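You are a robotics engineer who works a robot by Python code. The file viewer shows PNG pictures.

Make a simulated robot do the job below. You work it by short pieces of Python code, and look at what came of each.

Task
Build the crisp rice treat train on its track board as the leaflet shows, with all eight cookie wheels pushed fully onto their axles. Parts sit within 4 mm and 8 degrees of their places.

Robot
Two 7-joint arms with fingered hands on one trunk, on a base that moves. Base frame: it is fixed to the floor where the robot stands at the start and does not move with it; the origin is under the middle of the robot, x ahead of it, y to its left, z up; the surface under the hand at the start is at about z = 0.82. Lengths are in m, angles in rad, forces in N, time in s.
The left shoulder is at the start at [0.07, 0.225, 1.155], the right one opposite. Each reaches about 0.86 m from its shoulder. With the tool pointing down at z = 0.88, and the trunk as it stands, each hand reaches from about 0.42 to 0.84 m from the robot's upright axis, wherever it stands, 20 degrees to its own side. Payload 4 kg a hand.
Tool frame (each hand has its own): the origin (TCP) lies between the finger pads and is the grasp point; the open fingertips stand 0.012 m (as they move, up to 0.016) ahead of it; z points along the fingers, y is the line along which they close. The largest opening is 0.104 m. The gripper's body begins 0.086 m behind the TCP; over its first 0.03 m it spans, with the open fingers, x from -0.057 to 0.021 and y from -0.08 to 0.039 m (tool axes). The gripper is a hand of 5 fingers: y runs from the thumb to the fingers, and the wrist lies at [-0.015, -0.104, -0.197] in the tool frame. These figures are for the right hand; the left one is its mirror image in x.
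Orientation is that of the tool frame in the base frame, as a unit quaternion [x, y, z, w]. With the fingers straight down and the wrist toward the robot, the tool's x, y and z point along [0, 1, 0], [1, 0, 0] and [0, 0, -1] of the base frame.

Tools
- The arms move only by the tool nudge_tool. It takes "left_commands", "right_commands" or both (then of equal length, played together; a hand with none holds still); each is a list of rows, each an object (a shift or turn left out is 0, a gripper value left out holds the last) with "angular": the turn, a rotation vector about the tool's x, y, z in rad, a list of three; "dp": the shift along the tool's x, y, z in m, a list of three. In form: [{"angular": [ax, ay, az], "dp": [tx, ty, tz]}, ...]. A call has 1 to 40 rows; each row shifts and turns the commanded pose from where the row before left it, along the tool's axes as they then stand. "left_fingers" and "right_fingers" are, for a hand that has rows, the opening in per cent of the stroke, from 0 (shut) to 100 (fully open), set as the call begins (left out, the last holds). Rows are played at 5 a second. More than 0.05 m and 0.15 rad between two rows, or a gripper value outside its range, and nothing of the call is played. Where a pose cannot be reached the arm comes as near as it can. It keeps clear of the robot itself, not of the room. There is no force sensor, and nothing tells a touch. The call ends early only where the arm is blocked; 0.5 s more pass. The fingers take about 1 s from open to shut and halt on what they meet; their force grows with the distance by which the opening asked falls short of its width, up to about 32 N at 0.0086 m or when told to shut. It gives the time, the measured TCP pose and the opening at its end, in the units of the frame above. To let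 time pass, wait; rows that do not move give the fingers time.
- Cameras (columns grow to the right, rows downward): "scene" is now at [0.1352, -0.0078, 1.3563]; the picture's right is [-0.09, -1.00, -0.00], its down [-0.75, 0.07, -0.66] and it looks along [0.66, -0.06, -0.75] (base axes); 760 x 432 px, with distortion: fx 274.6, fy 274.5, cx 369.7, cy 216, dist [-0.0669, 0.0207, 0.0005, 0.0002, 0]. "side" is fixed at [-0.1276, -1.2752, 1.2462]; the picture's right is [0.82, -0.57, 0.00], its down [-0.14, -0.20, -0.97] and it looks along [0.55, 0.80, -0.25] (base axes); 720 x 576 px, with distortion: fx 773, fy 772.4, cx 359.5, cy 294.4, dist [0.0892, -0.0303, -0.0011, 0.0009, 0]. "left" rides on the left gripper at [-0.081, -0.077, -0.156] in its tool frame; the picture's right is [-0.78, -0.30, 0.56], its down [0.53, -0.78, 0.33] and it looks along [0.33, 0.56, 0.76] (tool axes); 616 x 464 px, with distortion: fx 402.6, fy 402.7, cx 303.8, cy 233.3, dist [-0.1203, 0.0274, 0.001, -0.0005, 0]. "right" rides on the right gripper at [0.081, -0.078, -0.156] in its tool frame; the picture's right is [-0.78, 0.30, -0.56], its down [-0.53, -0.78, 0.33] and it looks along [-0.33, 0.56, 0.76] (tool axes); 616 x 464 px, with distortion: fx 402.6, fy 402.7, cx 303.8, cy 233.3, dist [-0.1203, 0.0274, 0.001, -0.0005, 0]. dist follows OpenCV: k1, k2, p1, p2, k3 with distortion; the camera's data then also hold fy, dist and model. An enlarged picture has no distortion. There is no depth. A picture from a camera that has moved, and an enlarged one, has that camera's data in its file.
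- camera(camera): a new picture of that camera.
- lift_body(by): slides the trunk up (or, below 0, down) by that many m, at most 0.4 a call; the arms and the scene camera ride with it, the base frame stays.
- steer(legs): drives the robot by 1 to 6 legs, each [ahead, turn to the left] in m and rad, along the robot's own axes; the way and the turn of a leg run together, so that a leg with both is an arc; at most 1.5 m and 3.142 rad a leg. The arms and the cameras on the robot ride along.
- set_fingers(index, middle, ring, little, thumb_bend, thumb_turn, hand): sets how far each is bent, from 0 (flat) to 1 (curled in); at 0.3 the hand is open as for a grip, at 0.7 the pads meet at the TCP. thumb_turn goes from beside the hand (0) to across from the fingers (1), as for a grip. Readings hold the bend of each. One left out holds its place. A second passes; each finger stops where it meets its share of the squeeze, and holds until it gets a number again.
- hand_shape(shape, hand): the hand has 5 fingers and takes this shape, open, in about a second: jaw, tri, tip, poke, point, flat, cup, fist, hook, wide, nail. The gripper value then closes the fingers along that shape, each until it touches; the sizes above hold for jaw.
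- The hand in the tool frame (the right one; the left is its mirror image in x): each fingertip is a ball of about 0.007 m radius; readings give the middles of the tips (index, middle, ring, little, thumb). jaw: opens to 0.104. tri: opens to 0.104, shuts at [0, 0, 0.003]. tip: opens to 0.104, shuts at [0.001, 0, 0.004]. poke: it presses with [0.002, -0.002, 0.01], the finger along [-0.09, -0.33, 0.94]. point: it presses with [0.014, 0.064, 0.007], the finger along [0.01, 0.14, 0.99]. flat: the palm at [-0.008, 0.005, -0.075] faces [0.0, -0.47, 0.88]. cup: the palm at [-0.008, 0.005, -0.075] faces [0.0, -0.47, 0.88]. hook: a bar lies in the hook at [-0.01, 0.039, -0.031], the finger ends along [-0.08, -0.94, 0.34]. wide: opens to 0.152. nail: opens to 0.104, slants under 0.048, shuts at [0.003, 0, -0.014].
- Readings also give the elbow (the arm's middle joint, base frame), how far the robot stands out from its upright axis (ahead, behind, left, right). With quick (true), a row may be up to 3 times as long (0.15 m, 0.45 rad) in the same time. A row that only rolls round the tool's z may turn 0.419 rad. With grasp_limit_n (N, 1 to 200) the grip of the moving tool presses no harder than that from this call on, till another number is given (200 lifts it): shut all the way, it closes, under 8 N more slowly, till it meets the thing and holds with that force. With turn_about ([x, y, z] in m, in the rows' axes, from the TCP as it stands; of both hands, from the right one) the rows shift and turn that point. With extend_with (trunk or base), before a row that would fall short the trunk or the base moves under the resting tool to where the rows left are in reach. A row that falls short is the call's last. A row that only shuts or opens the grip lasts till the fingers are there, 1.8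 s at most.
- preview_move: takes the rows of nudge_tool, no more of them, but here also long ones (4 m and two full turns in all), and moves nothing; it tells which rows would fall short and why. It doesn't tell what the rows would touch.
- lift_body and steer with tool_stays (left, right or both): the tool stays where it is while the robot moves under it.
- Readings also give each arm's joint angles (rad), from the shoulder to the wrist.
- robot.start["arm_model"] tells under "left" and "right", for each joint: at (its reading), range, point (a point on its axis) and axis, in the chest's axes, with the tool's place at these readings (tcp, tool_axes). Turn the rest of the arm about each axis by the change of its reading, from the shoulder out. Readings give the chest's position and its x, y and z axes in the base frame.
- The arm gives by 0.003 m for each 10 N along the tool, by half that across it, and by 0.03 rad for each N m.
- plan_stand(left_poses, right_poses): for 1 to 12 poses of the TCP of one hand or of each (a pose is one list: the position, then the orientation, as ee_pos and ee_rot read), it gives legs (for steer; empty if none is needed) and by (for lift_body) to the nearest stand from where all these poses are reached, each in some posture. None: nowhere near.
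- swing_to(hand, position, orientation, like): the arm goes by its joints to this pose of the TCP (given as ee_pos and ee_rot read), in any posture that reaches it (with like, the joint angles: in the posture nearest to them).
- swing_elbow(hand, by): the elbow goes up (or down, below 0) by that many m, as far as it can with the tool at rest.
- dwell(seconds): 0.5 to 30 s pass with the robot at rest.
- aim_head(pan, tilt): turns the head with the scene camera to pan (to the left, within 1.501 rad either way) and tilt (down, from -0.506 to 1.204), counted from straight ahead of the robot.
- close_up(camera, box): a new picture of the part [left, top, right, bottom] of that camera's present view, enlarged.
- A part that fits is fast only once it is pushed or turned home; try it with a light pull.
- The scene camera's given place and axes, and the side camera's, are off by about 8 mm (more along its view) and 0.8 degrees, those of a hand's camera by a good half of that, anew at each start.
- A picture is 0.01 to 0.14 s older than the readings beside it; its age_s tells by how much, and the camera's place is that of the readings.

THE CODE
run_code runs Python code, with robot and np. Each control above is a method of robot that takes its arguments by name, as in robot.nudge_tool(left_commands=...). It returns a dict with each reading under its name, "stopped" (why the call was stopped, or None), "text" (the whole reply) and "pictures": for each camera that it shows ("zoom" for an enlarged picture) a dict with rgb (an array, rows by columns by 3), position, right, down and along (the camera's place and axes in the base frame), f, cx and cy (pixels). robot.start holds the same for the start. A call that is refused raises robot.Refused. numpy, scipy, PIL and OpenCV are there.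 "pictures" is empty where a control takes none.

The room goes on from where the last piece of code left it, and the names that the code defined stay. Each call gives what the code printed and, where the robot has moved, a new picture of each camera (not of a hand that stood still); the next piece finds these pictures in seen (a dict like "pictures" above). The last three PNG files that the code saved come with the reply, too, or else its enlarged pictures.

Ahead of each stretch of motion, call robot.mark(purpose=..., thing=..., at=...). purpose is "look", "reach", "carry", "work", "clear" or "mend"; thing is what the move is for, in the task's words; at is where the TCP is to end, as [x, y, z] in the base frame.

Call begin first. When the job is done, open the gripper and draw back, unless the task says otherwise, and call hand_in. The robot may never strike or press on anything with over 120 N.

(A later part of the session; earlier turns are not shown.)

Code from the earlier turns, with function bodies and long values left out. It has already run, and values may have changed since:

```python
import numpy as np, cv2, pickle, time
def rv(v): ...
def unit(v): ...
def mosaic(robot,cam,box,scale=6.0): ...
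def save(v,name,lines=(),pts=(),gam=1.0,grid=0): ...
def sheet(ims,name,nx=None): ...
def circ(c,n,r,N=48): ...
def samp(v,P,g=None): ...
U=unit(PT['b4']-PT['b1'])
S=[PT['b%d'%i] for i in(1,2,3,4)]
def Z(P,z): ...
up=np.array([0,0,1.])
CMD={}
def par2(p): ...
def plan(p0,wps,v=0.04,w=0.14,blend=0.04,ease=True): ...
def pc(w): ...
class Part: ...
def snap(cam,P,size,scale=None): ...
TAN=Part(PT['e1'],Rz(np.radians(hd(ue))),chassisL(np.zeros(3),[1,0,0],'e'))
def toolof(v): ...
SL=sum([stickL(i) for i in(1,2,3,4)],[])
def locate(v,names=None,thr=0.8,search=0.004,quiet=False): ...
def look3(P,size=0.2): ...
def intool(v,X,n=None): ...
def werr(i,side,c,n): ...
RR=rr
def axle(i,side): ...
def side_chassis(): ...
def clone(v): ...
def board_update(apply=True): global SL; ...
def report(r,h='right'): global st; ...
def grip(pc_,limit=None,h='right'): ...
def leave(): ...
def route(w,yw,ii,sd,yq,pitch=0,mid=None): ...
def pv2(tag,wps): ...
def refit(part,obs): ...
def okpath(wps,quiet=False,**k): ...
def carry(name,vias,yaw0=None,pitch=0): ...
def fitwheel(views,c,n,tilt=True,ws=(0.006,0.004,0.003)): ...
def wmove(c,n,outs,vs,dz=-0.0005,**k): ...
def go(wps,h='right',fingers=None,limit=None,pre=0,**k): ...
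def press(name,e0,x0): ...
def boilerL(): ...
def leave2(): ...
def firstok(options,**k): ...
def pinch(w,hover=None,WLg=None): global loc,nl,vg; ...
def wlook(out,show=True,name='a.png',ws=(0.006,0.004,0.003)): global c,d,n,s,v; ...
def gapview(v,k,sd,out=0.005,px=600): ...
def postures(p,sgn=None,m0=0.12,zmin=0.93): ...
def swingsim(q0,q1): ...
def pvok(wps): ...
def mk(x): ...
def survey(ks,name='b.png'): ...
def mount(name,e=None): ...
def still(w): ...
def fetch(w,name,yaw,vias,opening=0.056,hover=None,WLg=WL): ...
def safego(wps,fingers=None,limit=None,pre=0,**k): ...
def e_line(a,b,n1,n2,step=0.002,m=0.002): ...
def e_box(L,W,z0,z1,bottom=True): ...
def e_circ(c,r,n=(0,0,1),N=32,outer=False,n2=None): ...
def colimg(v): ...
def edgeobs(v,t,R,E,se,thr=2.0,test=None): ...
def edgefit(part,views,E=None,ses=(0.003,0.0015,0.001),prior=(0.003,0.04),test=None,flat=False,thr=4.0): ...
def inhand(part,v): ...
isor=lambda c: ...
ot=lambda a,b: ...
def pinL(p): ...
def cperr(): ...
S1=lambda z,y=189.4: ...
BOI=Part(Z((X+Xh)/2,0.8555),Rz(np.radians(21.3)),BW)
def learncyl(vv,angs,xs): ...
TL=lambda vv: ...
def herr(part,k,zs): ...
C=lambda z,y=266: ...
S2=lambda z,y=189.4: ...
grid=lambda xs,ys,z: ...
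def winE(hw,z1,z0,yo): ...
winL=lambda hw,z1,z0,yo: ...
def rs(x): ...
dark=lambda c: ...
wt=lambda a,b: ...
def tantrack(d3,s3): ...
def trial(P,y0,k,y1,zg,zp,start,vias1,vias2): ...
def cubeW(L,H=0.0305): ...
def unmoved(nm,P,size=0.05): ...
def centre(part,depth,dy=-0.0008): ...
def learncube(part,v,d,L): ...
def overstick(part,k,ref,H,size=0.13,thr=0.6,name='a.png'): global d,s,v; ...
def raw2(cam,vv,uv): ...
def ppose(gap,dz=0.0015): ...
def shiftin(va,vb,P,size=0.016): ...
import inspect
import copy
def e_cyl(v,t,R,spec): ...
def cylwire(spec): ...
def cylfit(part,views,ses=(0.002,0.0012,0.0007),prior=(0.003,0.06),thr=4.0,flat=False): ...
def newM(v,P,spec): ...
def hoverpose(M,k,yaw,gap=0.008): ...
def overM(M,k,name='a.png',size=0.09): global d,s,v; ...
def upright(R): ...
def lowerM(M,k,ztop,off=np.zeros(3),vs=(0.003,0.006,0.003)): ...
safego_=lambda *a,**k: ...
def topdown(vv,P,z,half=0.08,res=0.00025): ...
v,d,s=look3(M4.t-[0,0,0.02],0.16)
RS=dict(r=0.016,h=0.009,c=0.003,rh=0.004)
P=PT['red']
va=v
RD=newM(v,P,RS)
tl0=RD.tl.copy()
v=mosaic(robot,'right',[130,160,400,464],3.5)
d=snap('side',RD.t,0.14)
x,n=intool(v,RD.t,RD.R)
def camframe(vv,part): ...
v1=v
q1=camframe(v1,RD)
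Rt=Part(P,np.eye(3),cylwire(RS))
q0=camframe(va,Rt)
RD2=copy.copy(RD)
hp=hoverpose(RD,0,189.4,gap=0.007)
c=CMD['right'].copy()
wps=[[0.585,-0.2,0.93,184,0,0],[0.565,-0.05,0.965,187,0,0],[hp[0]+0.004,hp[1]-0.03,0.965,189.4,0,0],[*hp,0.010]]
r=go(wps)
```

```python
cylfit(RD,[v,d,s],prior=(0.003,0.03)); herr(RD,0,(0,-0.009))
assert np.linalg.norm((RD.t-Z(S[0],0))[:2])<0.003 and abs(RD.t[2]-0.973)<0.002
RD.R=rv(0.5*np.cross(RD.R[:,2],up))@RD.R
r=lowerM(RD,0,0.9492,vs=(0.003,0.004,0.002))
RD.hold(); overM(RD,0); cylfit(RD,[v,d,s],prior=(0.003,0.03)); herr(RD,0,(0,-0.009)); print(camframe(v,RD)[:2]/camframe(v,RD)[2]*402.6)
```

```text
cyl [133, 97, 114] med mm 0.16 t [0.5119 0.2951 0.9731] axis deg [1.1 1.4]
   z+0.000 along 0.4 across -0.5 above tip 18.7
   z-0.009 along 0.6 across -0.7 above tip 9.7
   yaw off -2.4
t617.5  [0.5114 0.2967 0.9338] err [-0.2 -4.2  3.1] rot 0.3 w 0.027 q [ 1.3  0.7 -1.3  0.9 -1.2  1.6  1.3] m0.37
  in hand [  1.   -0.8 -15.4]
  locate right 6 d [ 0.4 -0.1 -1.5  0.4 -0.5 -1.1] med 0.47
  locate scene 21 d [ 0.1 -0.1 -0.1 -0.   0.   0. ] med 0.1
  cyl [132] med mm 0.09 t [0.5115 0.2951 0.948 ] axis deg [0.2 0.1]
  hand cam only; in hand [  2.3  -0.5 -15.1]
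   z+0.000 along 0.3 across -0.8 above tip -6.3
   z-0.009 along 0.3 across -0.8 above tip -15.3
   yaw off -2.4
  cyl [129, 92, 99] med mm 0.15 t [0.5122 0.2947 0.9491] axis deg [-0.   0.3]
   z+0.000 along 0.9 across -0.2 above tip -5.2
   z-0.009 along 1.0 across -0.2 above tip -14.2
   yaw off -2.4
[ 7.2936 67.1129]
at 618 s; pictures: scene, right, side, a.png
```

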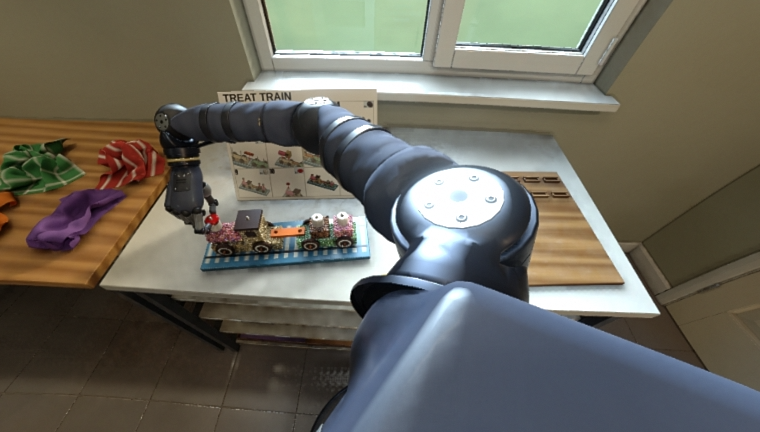

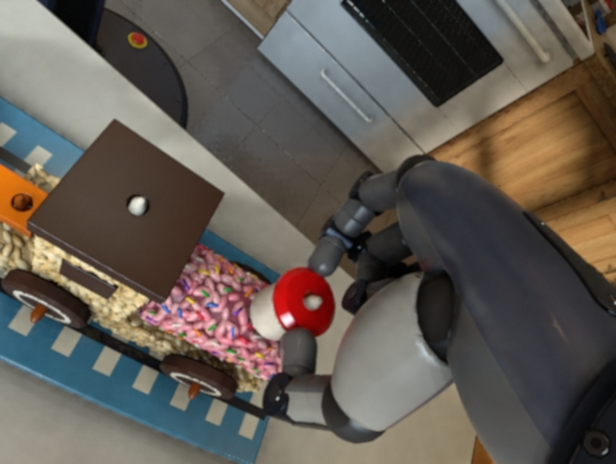

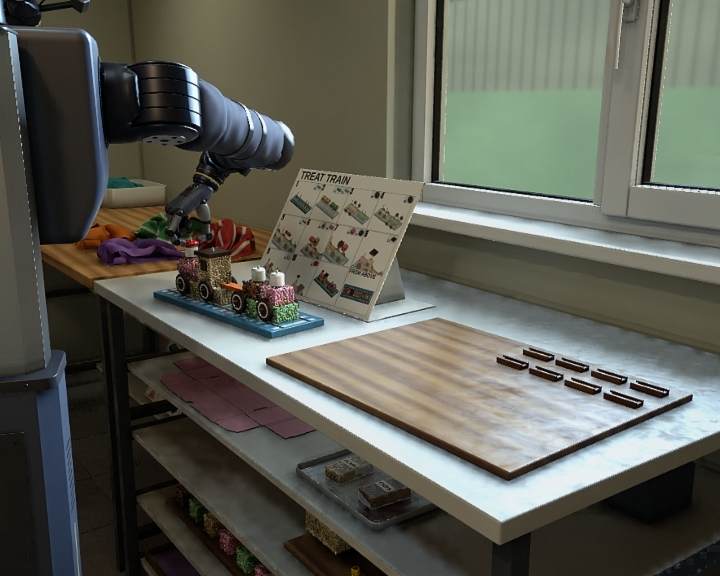

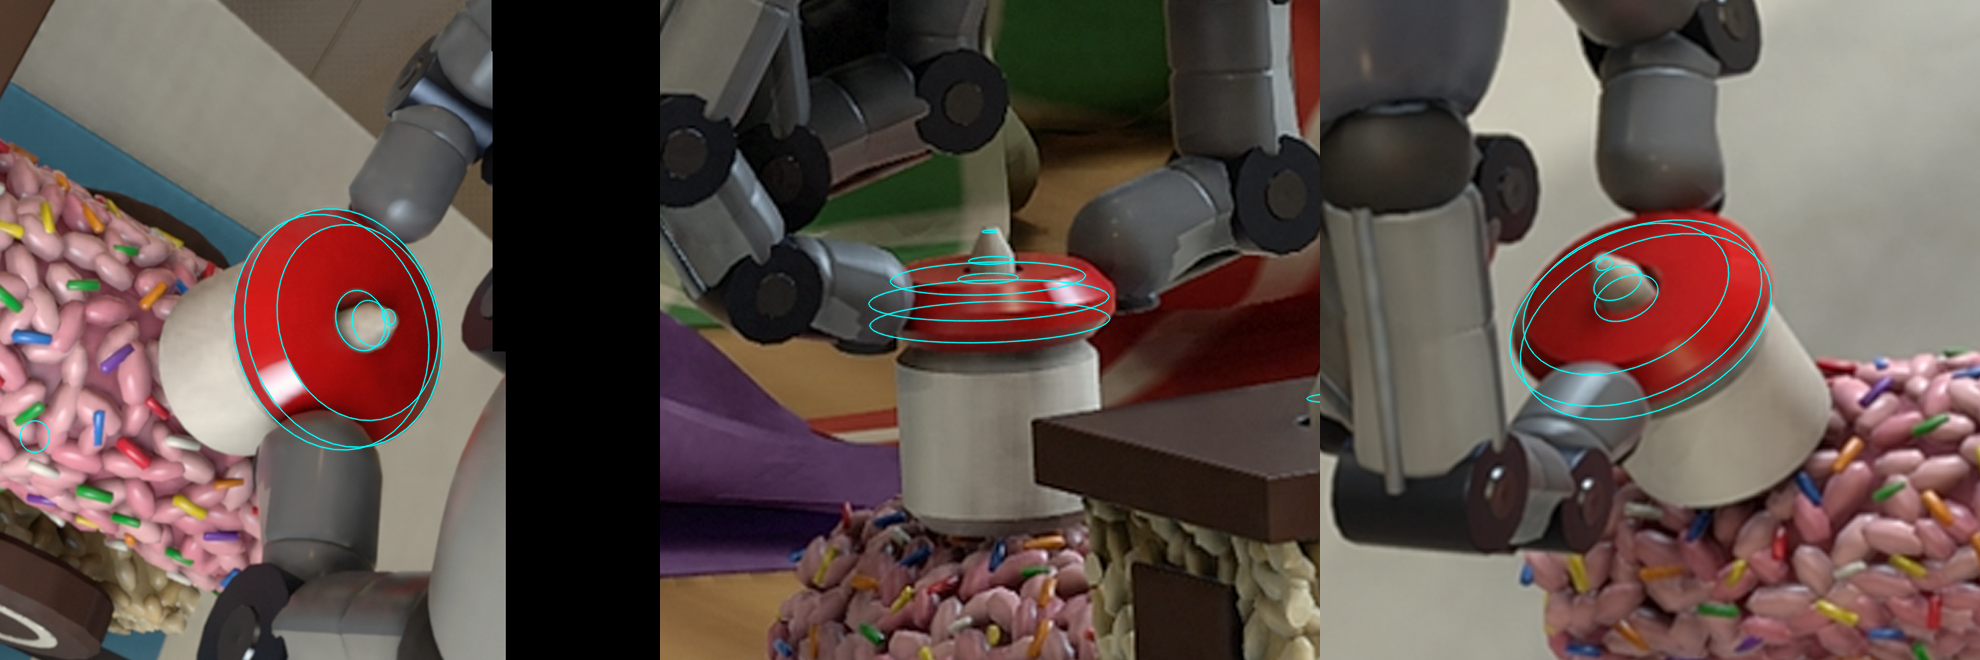

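```python
c=CMD['right'].copy()
robot.mark(purpose='clear',thing='red candy',at=[0.49,0.27,1.07])
grip(pc(0.048))
v,d,s=look3(RD.t-[0,0,0.02],0.16); cylfit(RD,[v,d,s],prior=(0.003,0.05)); herr(RD,0,(0,-0.009)); vE=v
sheet([save(vv.around(RD.w([0,0,-0.01]),0.09,660),None,lines=RD.lines()+SL,gam=0.8) for vv in(v,d,s)],'a.png')
import subprocess
print(subprocess.run("grep -n 'def ' /workdir/runs/start0/lib*.py | cut -c21-150",shell=True,capture_output=True,text=True).stdout)
```

```text
t619.1  [0.5117 0.2966 0.9335] err [ 0.1 -4.3  2.8] rot 0.2 w 0.0478 q [ 1.3  0.7 -1.3  0.9 -1.2  1.6  1.3] m0.37
  locate right 6 d [ 0.4 -0.1 -1.6  0.3 -0.3 -1.2] med 0.42
  locate scene 20 d [ 0.1 -0.1  0.  -0.1  0.1  0. ] med 0.09
  cyl [133, 104, 112] med mm 0.16 t [0.5124 0.2946 0.9492] axis deg [0.1 0.2]
   z+0.000 along 1.0 across 0.0 above tip -5.1
   z-0.009 along 1.0 across -0.0 above tip -14.1
   yaw off -2.4
/lib.py:12:def camR(p):
/lib.py:15:def rv(v): return Rot.from_rotvec(np.asarray(v,float)).as_matrix()
/lib.py:16:def Rz(a): return rv([0,0,a])
/lib.py:17:def unit(v): v=np.asarray(v,float); return v/np.linalg.norm(v)
/lib.py:19:    def __init__(s,cam,rgb,f,cx,cy,pos,R):
/lib.py:21:    def pose(s,cal=None):
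/lib.py:24:    def proj(s,P,cal=None):
/lib.py:27:    def ray(s,uv,cal=None):
/lib.py:29:    def onz(s,uv,z):
/lib.py:31:    def onplane(s,uv,P0,n):
/lib.py:33:    def crop(s,c,w,h=None,k=1.0):
/lib.py:39:    def up(s,uv):
/lib.py:41:    def around(s,P,size,px=700):
/lib.py:44:def fromzoom(cam,p): return View(cam,p['rgb'],p['f'],p['cx'],p['cy'],p['position'],camR(p))
/lib.py:45:def fromraw(cam,p,k=1.5):
/lib.py:51:def mosaic(robot,cam,box,scale=6.0):
/lib.py:73:def tri(obs):
/lib.py:79:def save(v,name,lines=(),pts=(),gam=1.0,grid=0):
/lib.py:101:def sheet(ims,name,nx=None):
/lib10.py:2:def e_cyl(v,t,R,spec):
/lib10.py:15:def cylwire(spec):
/lib10.py:18:def cylfit(part,views,ses=(0.002,0.0012,0.0007),prior=(0.003,0.06),thr=4.0,flat=False):
/lib10.py:24:        def res(x):
/lib2.py:7:def ba(verbose=True,thr=3):
/lib2.py:16:    def res(x,det=False):
/lib3.py:3:def fk(h,q,full=False):
/lib3.py:10:def tochest(P,R,base):
/lib3.py:13:def ik(h,P,R,q0,base,it=60,mid=0.0):
/lib3.py:29:def down(yaw,lean=0,pitch=0):
/lib3.py:32:def quat(R): return Rot.from_matrix(R).as_quat().tolist()
/lib4.py:3:def frame(n):
/lib4.py:5:def circ(c,n,r,N=48):
/lib4.py:7:def gray(v):
/lib4.py:10:def samp(v,P,g=None):
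/lib4.py:14:def ringpts(v,c,n,r,w):
/lib4.py:29:def fitring(views,c,n,tilt=False,freeR=False,ws=(0.007,0.005,0.004,0.0035),side=None,T=0.008):
/lib4.py:34:        def un(x): return c+x[:3],unit(n+a*x[3]+(b*x[4] if tilt else 0)),r+(x[5] if freeR else 0)
/lib4.py:35:        def res(x):
/lib4.py:46:def ringsearch(views,c,yaws=range(90,271,5),r=None):
/lib4.py:52:def hd(v): return np.degrees(np.arctan2(v[1],v[0]))
/lib5.py:4:def patch(v,P,n,size,res):
/lib5.py:14:def match(v,ref,P,n,size=0.016,search=0.005,res=0.0002):
/lib5.py:24:def newfeats(tag,rk,P0,n,ax,la,lb,N,md=0.015,size=0.016):
/lib5.py:32:def track(vk,thr=0.85,search=0.005,names=None):
/lib5.py:43:def skew(v): return np.array([[0,-v[2],v[1]],[v[2],0,-v[0]],[-v[1],v[0],0]])
/lib5.py:44:def ba(verbose=True,it=8,thr=5):
/lib5.py:52:        def row(cols,vals,e): k=len(r); I.extend([k]*len(cols)); J.extend(cols); X.extend(vals); r.append(e)
/lib5.py:81:        def sd(i): e=np.zeros(N); e[i]=1; return np.sqrt(lu.solve(e)[i])*1000
/lib6.py:3:def par2(p): return np.array(p[:3],float),down(*p[3:6])
/lib6.py:4:def topar(P,R,yawnear=0):
/lib6.py:8:def meas(h='right',s=None):
/lib6.py:10:def plan(p0,wps,v=0.04,w=0.14,blend=0.04,ease=True):
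/lib6.py:13:    def cost(a,b,vv):
/lib6.py:29:def rows(p0,path):
/lib6.py:34:def prev(wps,h='right',**k):
/lib6.py:36:def report(r,h='right'):
/lib6.py:42:def go(wps,h='right',fingers=None,limit=None,hold=0,left=None,**k):
/lib6.py:53:def grip(pc,limit=None,h='right'):
/lib6.py:57:def base(): 
/lib6.py:59:def pc(w): return 100*w/0.104
/lib6.py:60:def blank(): Image.fromarray(np.zeros((8,8,3),np.uint8)).save('z.png')
/lib7.py:2:def _zero(h):
/lib7.py:4:def _dec(Rm,a1,a2,a3):
/lib7.py:7:    def ang(a,x,y):
/lib7.py:14:def aik(p,b=None,h='right',n=120):
/lib7.py:25:def fmap(nm,p,b=None,m0=0.1):
/lib8.py:2:def patch2(v,P,a,b,size,res):
/lib8.py:10:def peak(C):
/lib8.py:16:    def __init__(s,t,R,wire): s.t=np.array(t,float); s.R=R; s.F=[]; s.wire=wire
/lib8.py:17:    def w(s,P): return s.t+np.asarray(P)@s.R.T
/lib8.py:18:    def lines(s): return [s.w(L) for L in s.wire]
/lib8.py:19:    def learn(s,v,pts,a=(1,0,0),b=(0,1,0),size=0.014,res=0.0002):
/lib8.py:23:    def find(s,v,t0,yaws,span=0.06,ref=None,size=0.04):
/lib8.py:29:    def track(s,views,flat=False,searches=(0.005,0.002,0.001),thr=0.6,extra=(),prior=(0.004,0.05)):
/lib8.py:41:            def un(x): return s.t+x[:3]*[1,1,0 if flat else 1],rv(x[3:]*[0 if flat else 1,0 if flat else 1,1])@s.R
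/lib8.py:42:            def res_(x):
/lib8.py:46:    def hold(s):
/lib8.py:48:    def ride(s):
/lib8.py:50:    def toolfor(s,t,R,yawnear):
/lib8.py:52:def snap(cam,P,size,scale=None):
/lib9.py:2:def e_line(a,b,n1,n2,step=0.002,m=0.002):
/lib9.py:5:def e_box(L,W,z0,z1,bottom=True):
/lib9.py:13:def e_circ(c,r,n=(0,0,1),N=32,outer=False,n2=None):
/lib9.py:18:def colimg(v):
/lib9.py:21:def edgeobs(v,t,R,E,se,thr=2.0,test=None):
/lib9.py:33:def edgefit(part,views,E=None,ses=(0.003,0.0015,0.001),prior=(0.003,0.04),test=None,flat=False,thr=4.0):
/lib9.py:39:        def res(x):
/lib9.py:44:def inhand(part,v):
at 619 s; pictures: scene, right, side, a.png
```

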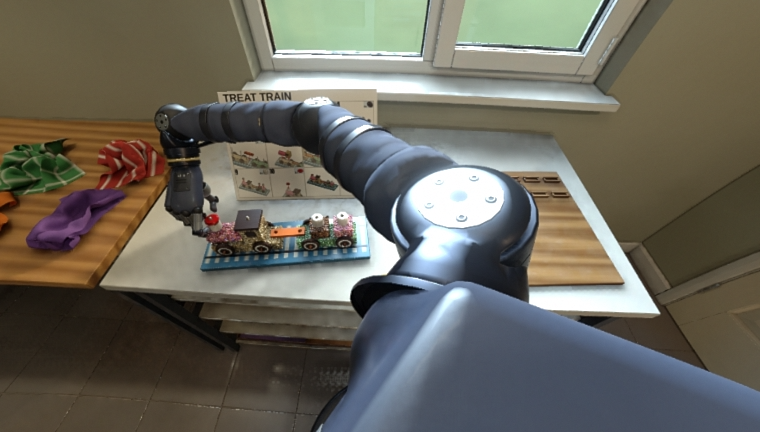

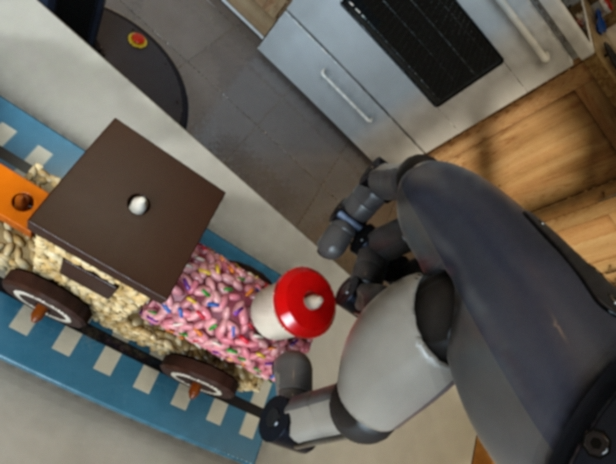

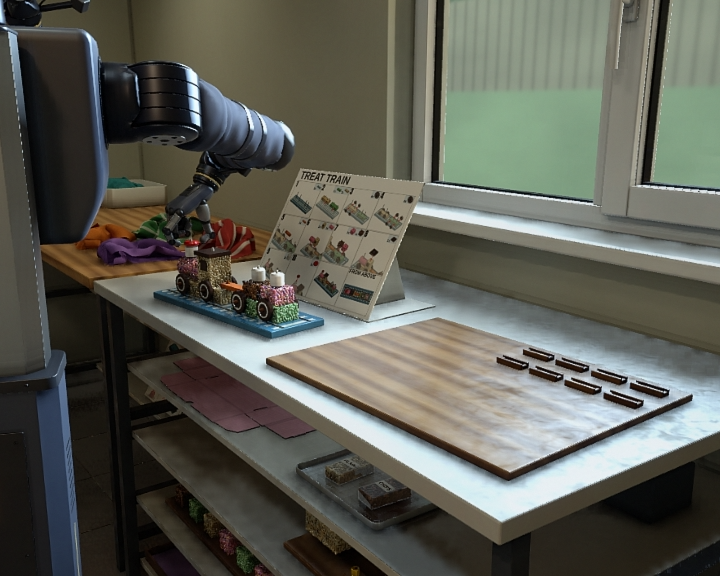

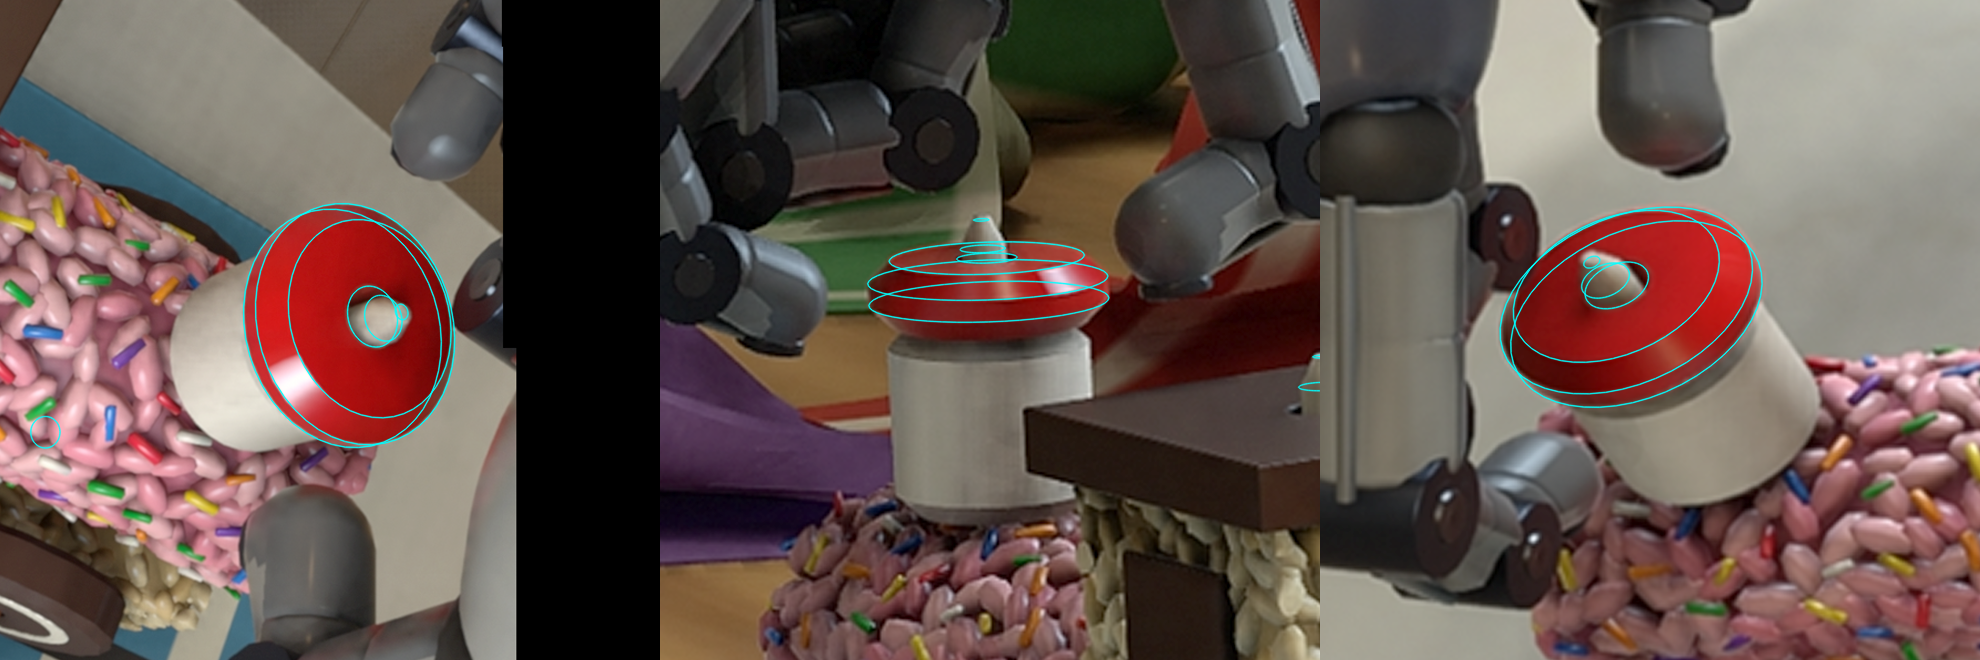

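```python
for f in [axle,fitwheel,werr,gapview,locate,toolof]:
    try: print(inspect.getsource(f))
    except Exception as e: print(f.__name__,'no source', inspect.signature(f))
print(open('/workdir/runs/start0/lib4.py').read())
def handuv(p,X):
    Pt,Rt=par2(p); C=Pt+Rt@[0.081,-0.078,-0.156]; Rc=Rt@np.array([[-0.78,0.30,-0.56],[-0.53,-0.78,0.33],[-0.33,0.56,0.76]]).T; q=(np.asarray(X)-C)@Rc
    return np.round(q[...,:2]/q[...,2:]*402.6*(1-0.12*((q[...,:2]/q[...,2:])**2).sum(-1,keepdims=True))+[304,233]).astype(int),C
for k in range(4):
    for sd in (1,-1):
        try: print(k,sd,axle(k,sd))
        except Exception as e: print(k,sd,e)
```

```text
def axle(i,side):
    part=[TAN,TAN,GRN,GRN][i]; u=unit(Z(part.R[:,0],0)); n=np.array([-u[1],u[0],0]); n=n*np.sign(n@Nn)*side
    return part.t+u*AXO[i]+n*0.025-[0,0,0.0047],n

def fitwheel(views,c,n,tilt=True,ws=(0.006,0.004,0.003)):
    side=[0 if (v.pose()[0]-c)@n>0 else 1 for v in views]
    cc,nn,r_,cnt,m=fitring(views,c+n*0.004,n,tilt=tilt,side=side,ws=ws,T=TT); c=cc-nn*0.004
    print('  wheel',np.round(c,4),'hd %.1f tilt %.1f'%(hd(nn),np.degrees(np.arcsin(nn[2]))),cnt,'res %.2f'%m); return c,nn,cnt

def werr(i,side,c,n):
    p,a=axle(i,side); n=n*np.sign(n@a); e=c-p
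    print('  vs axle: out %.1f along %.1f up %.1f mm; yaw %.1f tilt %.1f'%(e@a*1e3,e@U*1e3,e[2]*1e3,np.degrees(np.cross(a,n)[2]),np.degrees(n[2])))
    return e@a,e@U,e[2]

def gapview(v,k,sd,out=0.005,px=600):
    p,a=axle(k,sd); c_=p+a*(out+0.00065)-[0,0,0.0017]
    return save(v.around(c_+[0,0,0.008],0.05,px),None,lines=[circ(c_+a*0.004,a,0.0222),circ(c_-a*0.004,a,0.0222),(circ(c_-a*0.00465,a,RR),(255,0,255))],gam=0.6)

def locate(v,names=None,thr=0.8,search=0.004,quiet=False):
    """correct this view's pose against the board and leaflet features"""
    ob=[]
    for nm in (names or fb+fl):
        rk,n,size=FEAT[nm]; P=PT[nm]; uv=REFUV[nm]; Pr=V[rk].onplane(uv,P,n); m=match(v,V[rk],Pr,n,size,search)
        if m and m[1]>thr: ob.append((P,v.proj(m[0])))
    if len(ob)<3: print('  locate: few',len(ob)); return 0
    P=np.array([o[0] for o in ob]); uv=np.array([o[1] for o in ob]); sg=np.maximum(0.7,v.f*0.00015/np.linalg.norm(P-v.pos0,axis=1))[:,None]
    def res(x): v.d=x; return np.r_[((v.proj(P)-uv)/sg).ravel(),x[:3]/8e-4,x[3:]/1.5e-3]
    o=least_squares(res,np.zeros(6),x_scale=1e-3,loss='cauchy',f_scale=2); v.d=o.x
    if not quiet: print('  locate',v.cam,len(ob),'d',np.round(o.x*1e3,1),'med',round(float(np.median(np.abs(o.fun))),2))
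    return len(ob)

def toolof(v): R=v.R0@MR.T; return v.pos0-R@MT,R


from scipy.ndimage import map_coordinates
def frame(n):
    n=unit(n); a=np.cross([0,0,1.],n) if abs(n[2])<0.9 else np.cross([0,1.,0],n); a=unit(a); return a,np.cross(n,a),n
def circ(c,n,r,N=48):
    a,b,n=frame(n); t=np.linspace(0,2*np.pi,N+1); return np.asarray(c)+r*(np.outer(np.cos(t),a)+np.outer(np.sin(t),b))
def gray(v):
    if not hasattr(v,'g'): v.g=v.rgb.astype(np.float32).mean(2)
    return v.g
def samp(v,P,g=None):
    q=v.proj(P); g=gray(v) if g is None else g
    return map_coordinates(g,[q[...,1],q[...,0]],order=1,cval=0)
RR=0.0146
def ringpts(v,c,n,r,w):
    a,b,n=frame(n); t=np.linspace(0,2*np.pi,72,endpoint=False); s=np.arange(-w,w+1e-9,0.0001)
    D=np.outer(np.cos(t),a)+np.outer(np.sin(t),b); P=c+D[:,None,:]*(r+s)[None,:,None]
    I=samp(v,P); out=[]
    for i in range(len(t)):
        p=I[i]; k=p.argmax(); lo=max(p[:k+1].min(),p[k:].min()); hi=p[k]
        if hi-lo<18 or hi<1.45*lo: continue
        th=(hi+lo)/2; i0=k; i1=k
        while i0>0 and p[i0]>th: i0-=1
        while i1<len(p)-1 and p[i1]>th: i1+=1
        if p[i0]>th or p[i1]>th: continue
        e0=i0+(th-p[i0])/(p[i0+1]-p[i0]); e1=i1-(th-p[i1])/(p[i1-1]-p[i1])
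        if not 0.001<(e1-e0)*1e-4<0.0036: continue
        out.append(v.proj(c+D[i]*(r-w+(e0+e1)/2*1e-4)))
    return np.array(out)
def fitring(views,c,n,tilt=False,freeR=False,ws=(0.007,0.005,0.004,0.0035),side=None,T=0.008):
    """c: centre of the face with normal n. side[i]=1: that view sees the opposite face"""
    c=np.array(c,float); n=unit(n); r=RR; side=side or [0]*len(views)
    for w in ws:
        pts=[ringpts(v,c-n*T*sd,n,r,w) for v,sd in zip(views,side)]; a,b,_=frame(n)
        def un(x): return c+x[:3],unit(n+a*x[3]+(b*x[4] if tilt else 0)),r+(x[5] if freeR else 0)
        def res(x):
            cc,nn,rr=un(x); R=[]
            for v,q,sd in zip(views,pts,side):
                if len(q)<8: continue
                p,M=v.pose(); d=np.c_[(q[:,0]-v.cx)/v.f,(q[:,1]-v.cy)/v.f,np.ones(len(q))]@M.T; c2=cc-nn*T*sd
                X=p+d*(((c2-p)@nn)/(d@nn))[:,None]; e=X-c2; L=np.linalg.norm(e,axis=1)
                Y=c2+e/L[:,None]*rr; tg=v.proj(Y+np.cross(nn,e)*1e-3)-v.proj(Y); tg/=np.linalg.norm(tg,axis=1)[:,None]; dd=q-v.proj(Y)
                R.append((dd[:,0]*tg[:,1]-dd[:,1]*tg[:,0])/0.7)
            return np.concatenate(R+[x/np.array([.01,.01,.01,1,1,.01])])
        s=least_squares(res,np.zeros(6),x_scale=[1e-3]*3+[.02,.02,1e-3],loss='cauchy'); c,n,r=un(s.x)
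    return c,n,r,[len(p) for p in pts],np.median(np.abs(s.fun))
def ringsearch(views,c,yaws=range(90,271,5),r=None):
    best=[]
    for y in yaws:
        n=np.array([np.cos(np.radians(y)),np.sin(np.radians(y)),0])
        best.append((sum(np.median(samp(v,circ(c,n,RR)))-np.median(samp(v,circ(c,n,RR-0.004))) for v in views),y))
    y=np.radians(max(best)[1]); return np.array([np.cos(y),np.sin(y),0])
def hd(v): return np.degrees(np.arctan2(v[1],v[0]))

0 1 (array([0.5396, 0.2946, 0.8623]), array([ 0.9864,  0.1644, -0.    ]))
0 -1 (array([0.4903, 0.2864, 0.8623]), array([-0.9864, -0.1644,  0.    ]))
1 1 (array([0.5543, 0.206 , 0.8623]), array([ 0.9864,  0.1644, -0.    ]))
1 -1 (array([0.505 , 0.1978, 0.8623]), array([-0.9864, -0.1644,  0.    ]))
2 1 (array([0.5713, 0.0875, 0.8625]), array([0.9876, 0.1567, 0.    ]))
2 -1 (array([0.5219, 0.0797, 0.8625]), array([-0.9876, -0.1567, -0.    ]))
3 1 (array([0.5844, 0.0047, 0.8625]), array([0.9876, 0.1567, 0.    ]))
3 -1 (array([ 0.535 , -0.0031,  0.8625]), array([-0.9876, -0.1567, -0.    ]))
at 619 s; pictures: none, as the robot has not moved
```

```python
Wc=np.array([axle(k,1)[0]+axle(k,1)[1]*0.009 for k in range(4)]); ex=np.array([Z(S[0],0.95),BOI.t-U*0.04,Z(S[3],0.926)])
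for p in ([0.52,0.24,1.05,189,0,0],[0.54,0.20,1.05,189,0,0],[0.54,0.17,1.06,189,0,0],[0.56,0.17,1.06,189,0,0],[0.56,0.2,1.06,200,0,0],[0.56,0.15,1.04,175,0,0],[0.56,0.12,1.04,165,0,0]):
    uv,C=handuv(p,Wc); print(p,uv.tolist(),handuv(p,ex)[0].tolist(),np.round(C,2),pvok([[0.511,0.30,0.98,189.4,0,0],p])[0])
vE=mosaic(robot,'right',[0,100,400,464],3.5); locate(vE)
print(TAN.track([vE],flat=True) if False else '')
ims=[]
for k in (0,1):
    p,a=axle(k,1); ck,nk,cnt=fitwheel([vE,s],p+a*0.0053-[0,0,0.0017],a,ws=(0.004,0.003,0.0025)); werr(k,1,ck,nk); ims.append(gapview(vE,k,1,px=700))
sheet(ims,'a.png')
```

```text
[0.52, 0.24, 1.05, 189, 0, 0] [[212, 413], [113, 368], [-30, 288], [-116, 226]] [[285, 369], [286, 393], [-107, 152]] [0.61 0.17 1.21] 99
[0.54, 0.2, 1.05, 189, 0, 0] [[259, 416], [169, 375], [32, 302], [-65, 243]] [[335, 375], [328, 396], [-48, 171]] [0.63 0.13 1.21] 99
[0.54, 0.17, 1.06, 189, 0, 0] [[279, 432], [194, 395], [64, 328], [-34, 273]] [[353, 396], [343, 413], [-13, 208]] [0.63 0.1  1.22] 99
[0.56, 0.17, 1.06, 189, 0, 0] [[288, 413], [207, 375], [81, 308], [-15, 254]] [[362, 374], [351, 394], [10, 188]] [0.65 0.1  1.22] 99
[0.56, 0.2, 1.06, 200, 0, 0] [[255, 414], [178, 357], [68, 264], [-9, 194]] [[334, 380], [324, 407], [24, 131]] [0.66 0.15 1.22] 99
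[0.56, 0.15, 1.04, 175, 0, 0] [[324, 387], [241, 372], [100, 340], [-17, 310]] [[394, 340], [380, 356], [-5, 239]] [0.63 0.06 1.2 ] 99
[0.56, 0.12, 1.04, 165, 0, 0] [[349, 365], [274, 367], [139, 363], [19, 357]] [[413, 316], [396, 328], [27, 293]] [0.61 0.02 1.2 ] 99
  locate right 6 d [ 0.3 -0.1 -1.6  0.3 -0.3 -1.4] med 0.34

  wheel [0.5444 0.2979 0.863 ] hd 9.7 tilt 7.5 [16, 15] res 0.74
  vs axle: out 5.3 along -2.4 up 0.7 mm; yaw 0.2 tilt 7.5
  wheel [0.5736 0.2199 0.8377] hd 20.4 tilt 1.1 [0, 24] res 0.53
  vs axle: out 21.3 along -10.6 up -24.6 mm; yaw 10.9 tilt 1.1
at 619 s; pictures: scene, side, a.png
```

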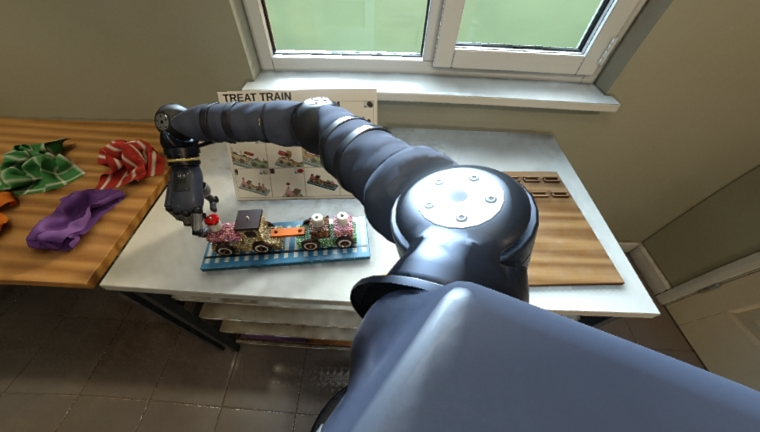

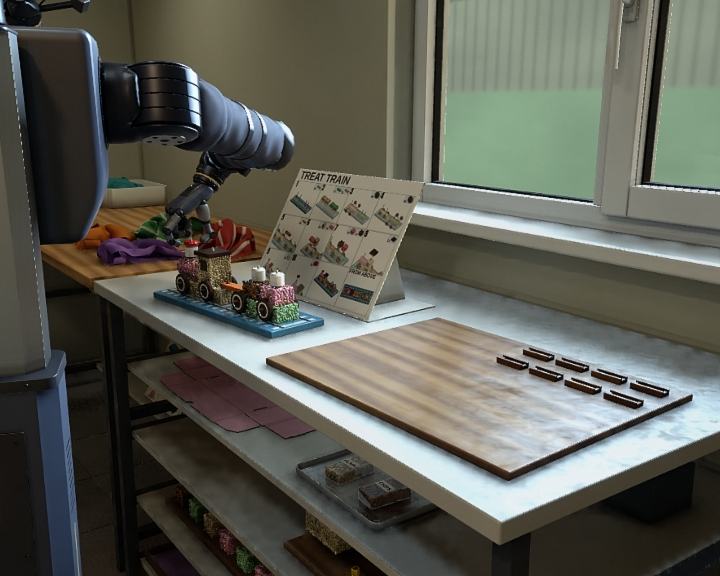

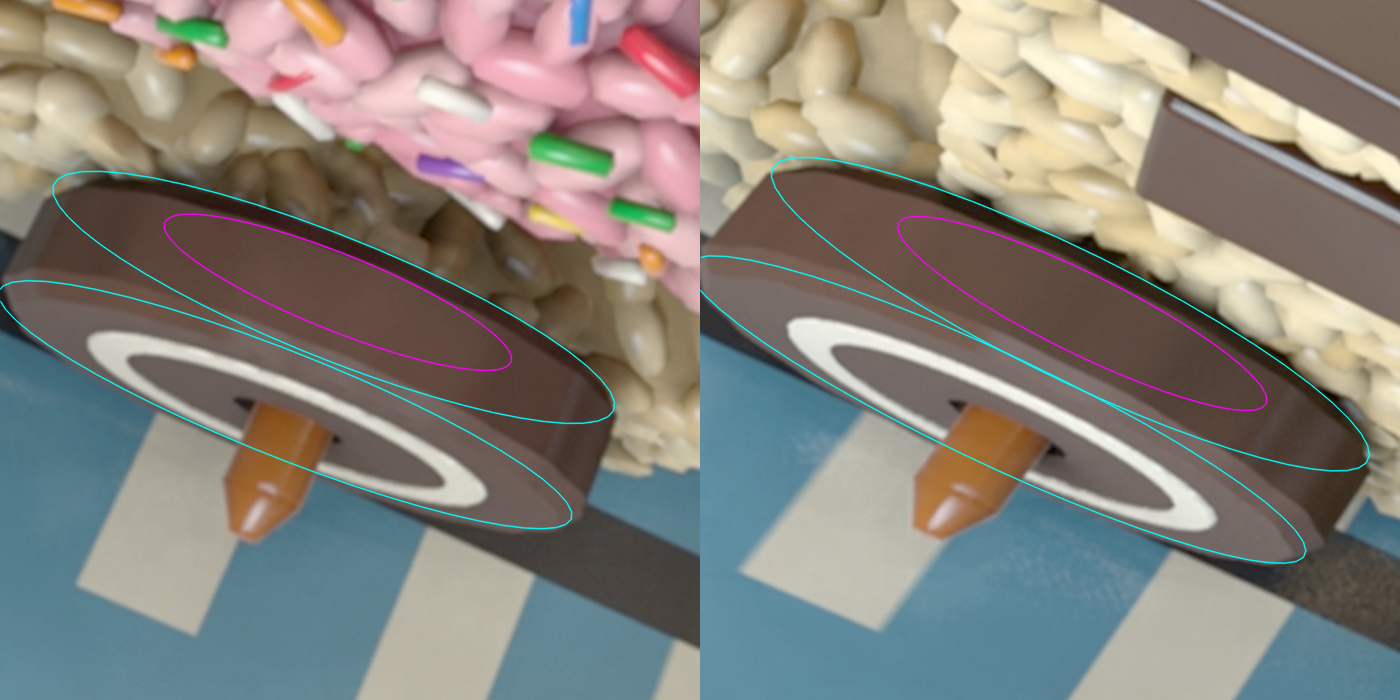

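```python
from scipy.optimize import minimize
def ringflat(v,k,sd,dz=-0.0017):
    p,a=axle(k,sd); best=(-1,)
    def sc(o,al,yw,tl=0):
        n=unit(a+U*yw+up*tl); c=p+a*o+U*al+[0,0,dz]+n*0.0045
        return (samp(v,circ(c,n,RR,72))-0.5*samp(v,circ(c,n,RR+0.0025,72))-0.5*samp(v,circ(c,n,RR-0.0025,72))).mean()
    for o in np.arange(0.002,0.012,0.0003):
        for al in np.arange(-0.004,0.0041,0.0005):
            x=sc(o,al,0)
            if x>best[0]: best=(x,o,al)
    o=minimize(lambda x:-sc(x[0]*1e-3,x[1]*1e-3,x[2]*0.02,x[3]*0.02),[best[1]*1e3,best[2]*1e3,0,0],method='Nelder-Mead',options=dict(initial_simplex=np.array([best[1]*1e3,best[2]*1e3,0,0])+np.vstack([np.zeros(4),np.eye(4)*0.3])))
    print(k,sd,'out %.1f along %.1f yaw %.1f tilt %.1f score %.0f'%(o.x[0],o.x[1],o.x[2]*1.146,o.x[3]*1.146,-o.fun)); return o.x
def axtip(v,k,sd):
    p,a=axle(k,sd); o=np.arange(0.012,0.032,0.0001); rgb=v.rgb.astype(np.float32); g=rgb[...,0]/(rgb[...,2]+10); best=0
    for al in np.arange(-0.0025,0.0026,0.0005):
        I=samp(v,p+U*al+o[:,None]*a,g); ok=np.where(I>1.35)[0]
        if len(ok): best=max(best,o[ok[-1]])
    print('   axle tip out %.1f'%(best*1e3)); return best
for k in (0,1): ringflat(vE,k,1); axtip(vE,k,1)
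sN=mosaic(robot,'scene',[195,195,380,275],6); locate(sN)
for k in range(4): ringflat(sN,k,-1); axtip(sN,k,-1)
sheet([save(sN.around(axle(k,-1)[0],0.065,500),None,gam=0.7) for k in range(4)],'a.png')
```

```text
0 1 out 5.9 along -0.4 yaw 0.1 tilt 0.3 score 99
   axle tip out 18.7
1 1 out 5.8 along -0.3 yaw -0.3 tilt 0.4 score 120
   axle tip out 18.9
  locate scene 24 d [-0.   0.1  0.2 -0.1  0.1  0.4] med 0.26
0 -1 out 6.0 along -0.7 yaw 0.7 tilt 0.1 score 86
   axle tip out 20.3
1 -1 out 5.9 along -0.5 yaw 1.1 tilt 0.1 score 95
   axle tip out 19.8
2 -1 out 5.7 along -0.2 yaw 1.0 tilt 0.2 score 114
   axle tip out 19.6
3 -1 out 5.2 along 0.2 yaw -0.1 tilt 0.1 score 120
   axle tip out 18.8
at 619 s; pictures: a.png
```

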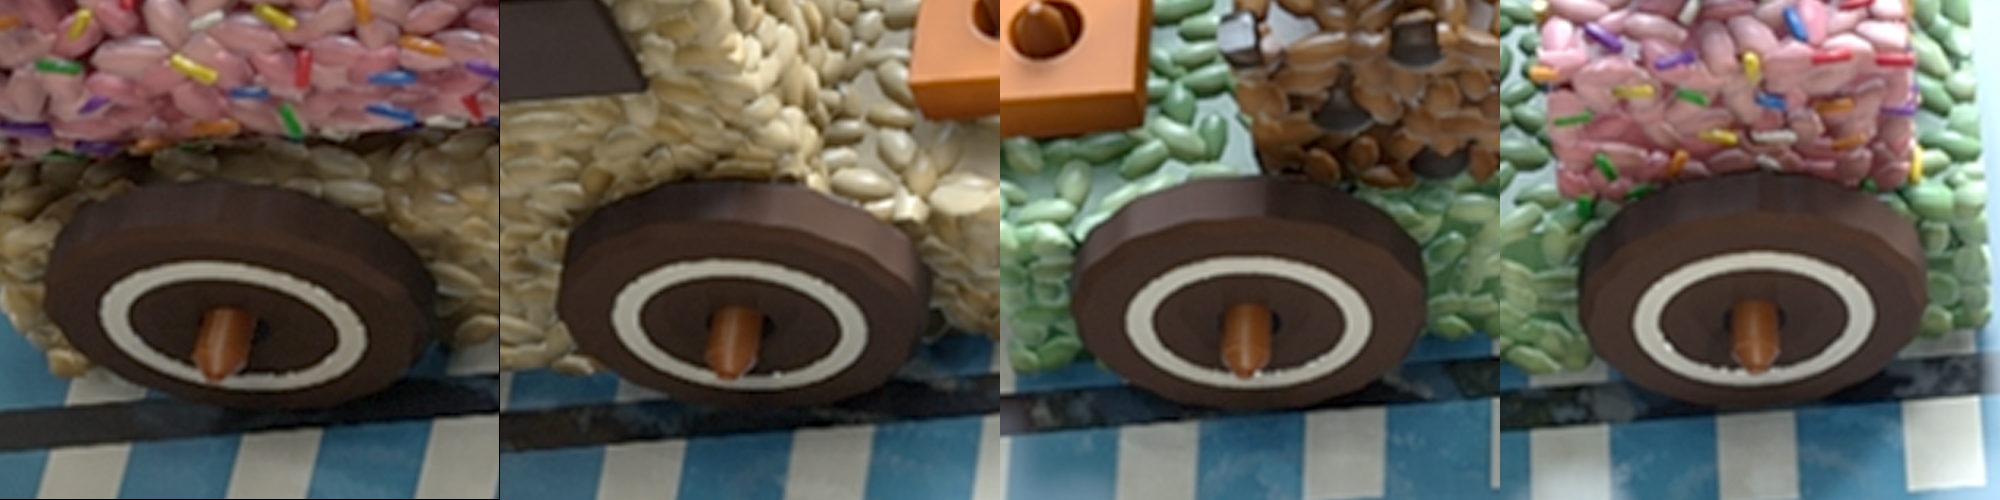

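```python
for p in ([0.56,0.10,1.08,189,0,0],[0.56,0.08,1.08,189,0,0],[0.55,0.10,1.09,189,0,0],[0.54,0.10,1.08,195,0,0],[0.56,0.10,1.10,189,0,0],[0.55,0.08,1.10,195,0,0]):
    uv,C=handuv(p,Wc); print(p,uv.tolist(),handuv(p,ex)[0].tolist(),np.round(C,2),pvok([[0.511,0.30,0.98,189.4,0,0],p]))
```

```text
[0.56, 0.1, 1.08, 189, 0, 0] [[327, 446], [256, 416], [145, 362], [55, 315]] [[398, 415], [383, 428], [87, 263]] [0.65 0.03 1.24] (99, '')
[0.56, 0.08, 1.08, 189, 0, 0] [[340, 455], [272, 427], [163, 375], [75, 330]] [[412, 425], [395, 436], [108, 280]] [0.65 0.01 1.24] (99, '')
[0.55, 0.1, 1.09, 189, 0, 0] [[317, 454], [246, 425], [135, 372], [46, 327]] [[387, 425], [374, 436], [76, 276]] [0.64 0.03 1.25] (99, '')
[0.54, 0.1, 1.08, 195, 0, 0] [[310, 483], [238, 445], [127, 377], [42, 321]] [[386, 458], [370, 469], [76, 271]] [0.64 0.04 1.24] (99, '')
[0.56, 0.1, 1.1, 189, 0, 0] [[316, 445], [247, 416], [139, 363], [54, 319]] [[383, 415], [370, 427], [84, 270]] [0.65 0.03 1.26] (99, '')
[0.55, 0.08, 1.1, 195, 0, 0] [[316, 481], [249, 446], [147, 384], [67, 332]] [[388, 458], [373, 468], [102, 287]] [0.65 0.02 1.26] (99, '')
at 619 s; pictures: scene, side
```

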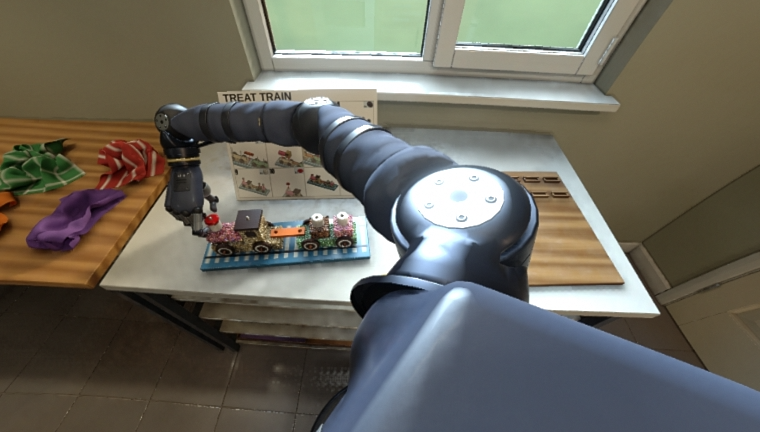

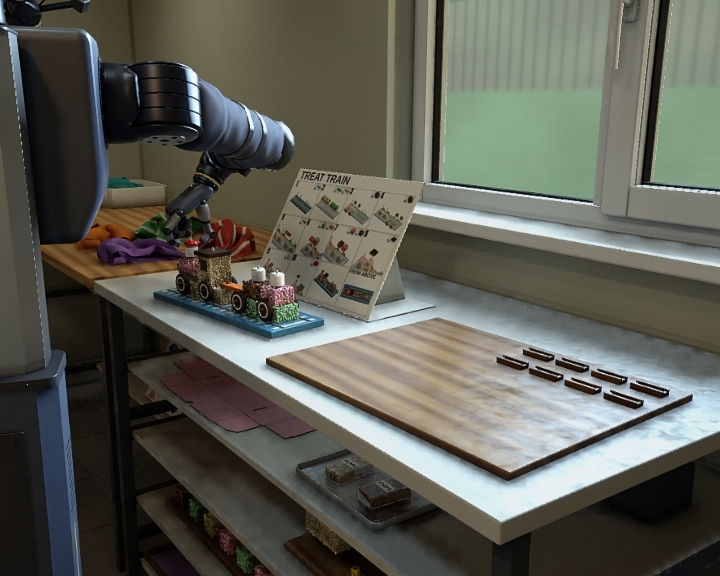

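```python
c=CMD['right'].copy()
robot.mark(purpose='clear',thing='treat train',at=[0.555,0.09,1.09])
w1=[[c[0],c[1],0.972,c[3],0,0,0.014]]; assert okpath(w1,ease=False); r=go(w1,ease=False)
w2=[[0.52,0.26,1.04,189,0,0],[0.555,0.09,1.09,189,0,0]]; assert okpath(w2); r=go(w2,fingers=100)
vF=mosaic(robot,'right',[0,180,330,464],4); locate(vF)
for k in (2,3): ringflat(vF,k,1); axtip(vF,k,1)
sheet([gapview(vF,k,1,px=600) for k in (1,2,3)],'a.png')
dF=mosaic(robot,'side',[150,228,330,340],6); sF=mosaic(robot,'scene',[195,195,380,275],6); locate(sF)
save(dF.around((S[0]+S[3])/2*[1,1,0]+[0,0,0.885],0.36,1500),'b.png',gam=0.75)
save(sF.around((S[0]+S[3])/2*[1,1,0]+[0,0,0.885],0.44,1500),'c.png',gam=0.75);
```

```text
t620.1  [0.5107 0.2983 0.9735] err [-0.9 -2.6  1.5] rot 0.2 w 0.0478 q [ 1.3  0.7 -1.3  1.  -1.2  1.7  1.4] m0.31
t622.2  [0.5549 0.0863 1.0922] err [-0.1 -3.7  2.2] rot 0.2 w 0.098 q [ 1.4  1.4 -1.2  1.7 -0.9  1.8  1.5] m0.16
  locate right 13 d [ 0.1  0.   0.3 -2.3  0.4  1.2] med 0.38
2 1 out 5.8 along -0.3 yaw -0.3 tilt 0.3 score 94
   axle tip out 19.1
3 1 out 6.4 along -0.4 yaw -0.3 tilt 0.3 score 90
   axle tip out 19.7
  locate scene 24 d [-0.1  0.1  0.2  0.1  0.2  0.1] med 0.16
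at 636 s; pictures: scene, right, side, a.png, b.png, c.png
```

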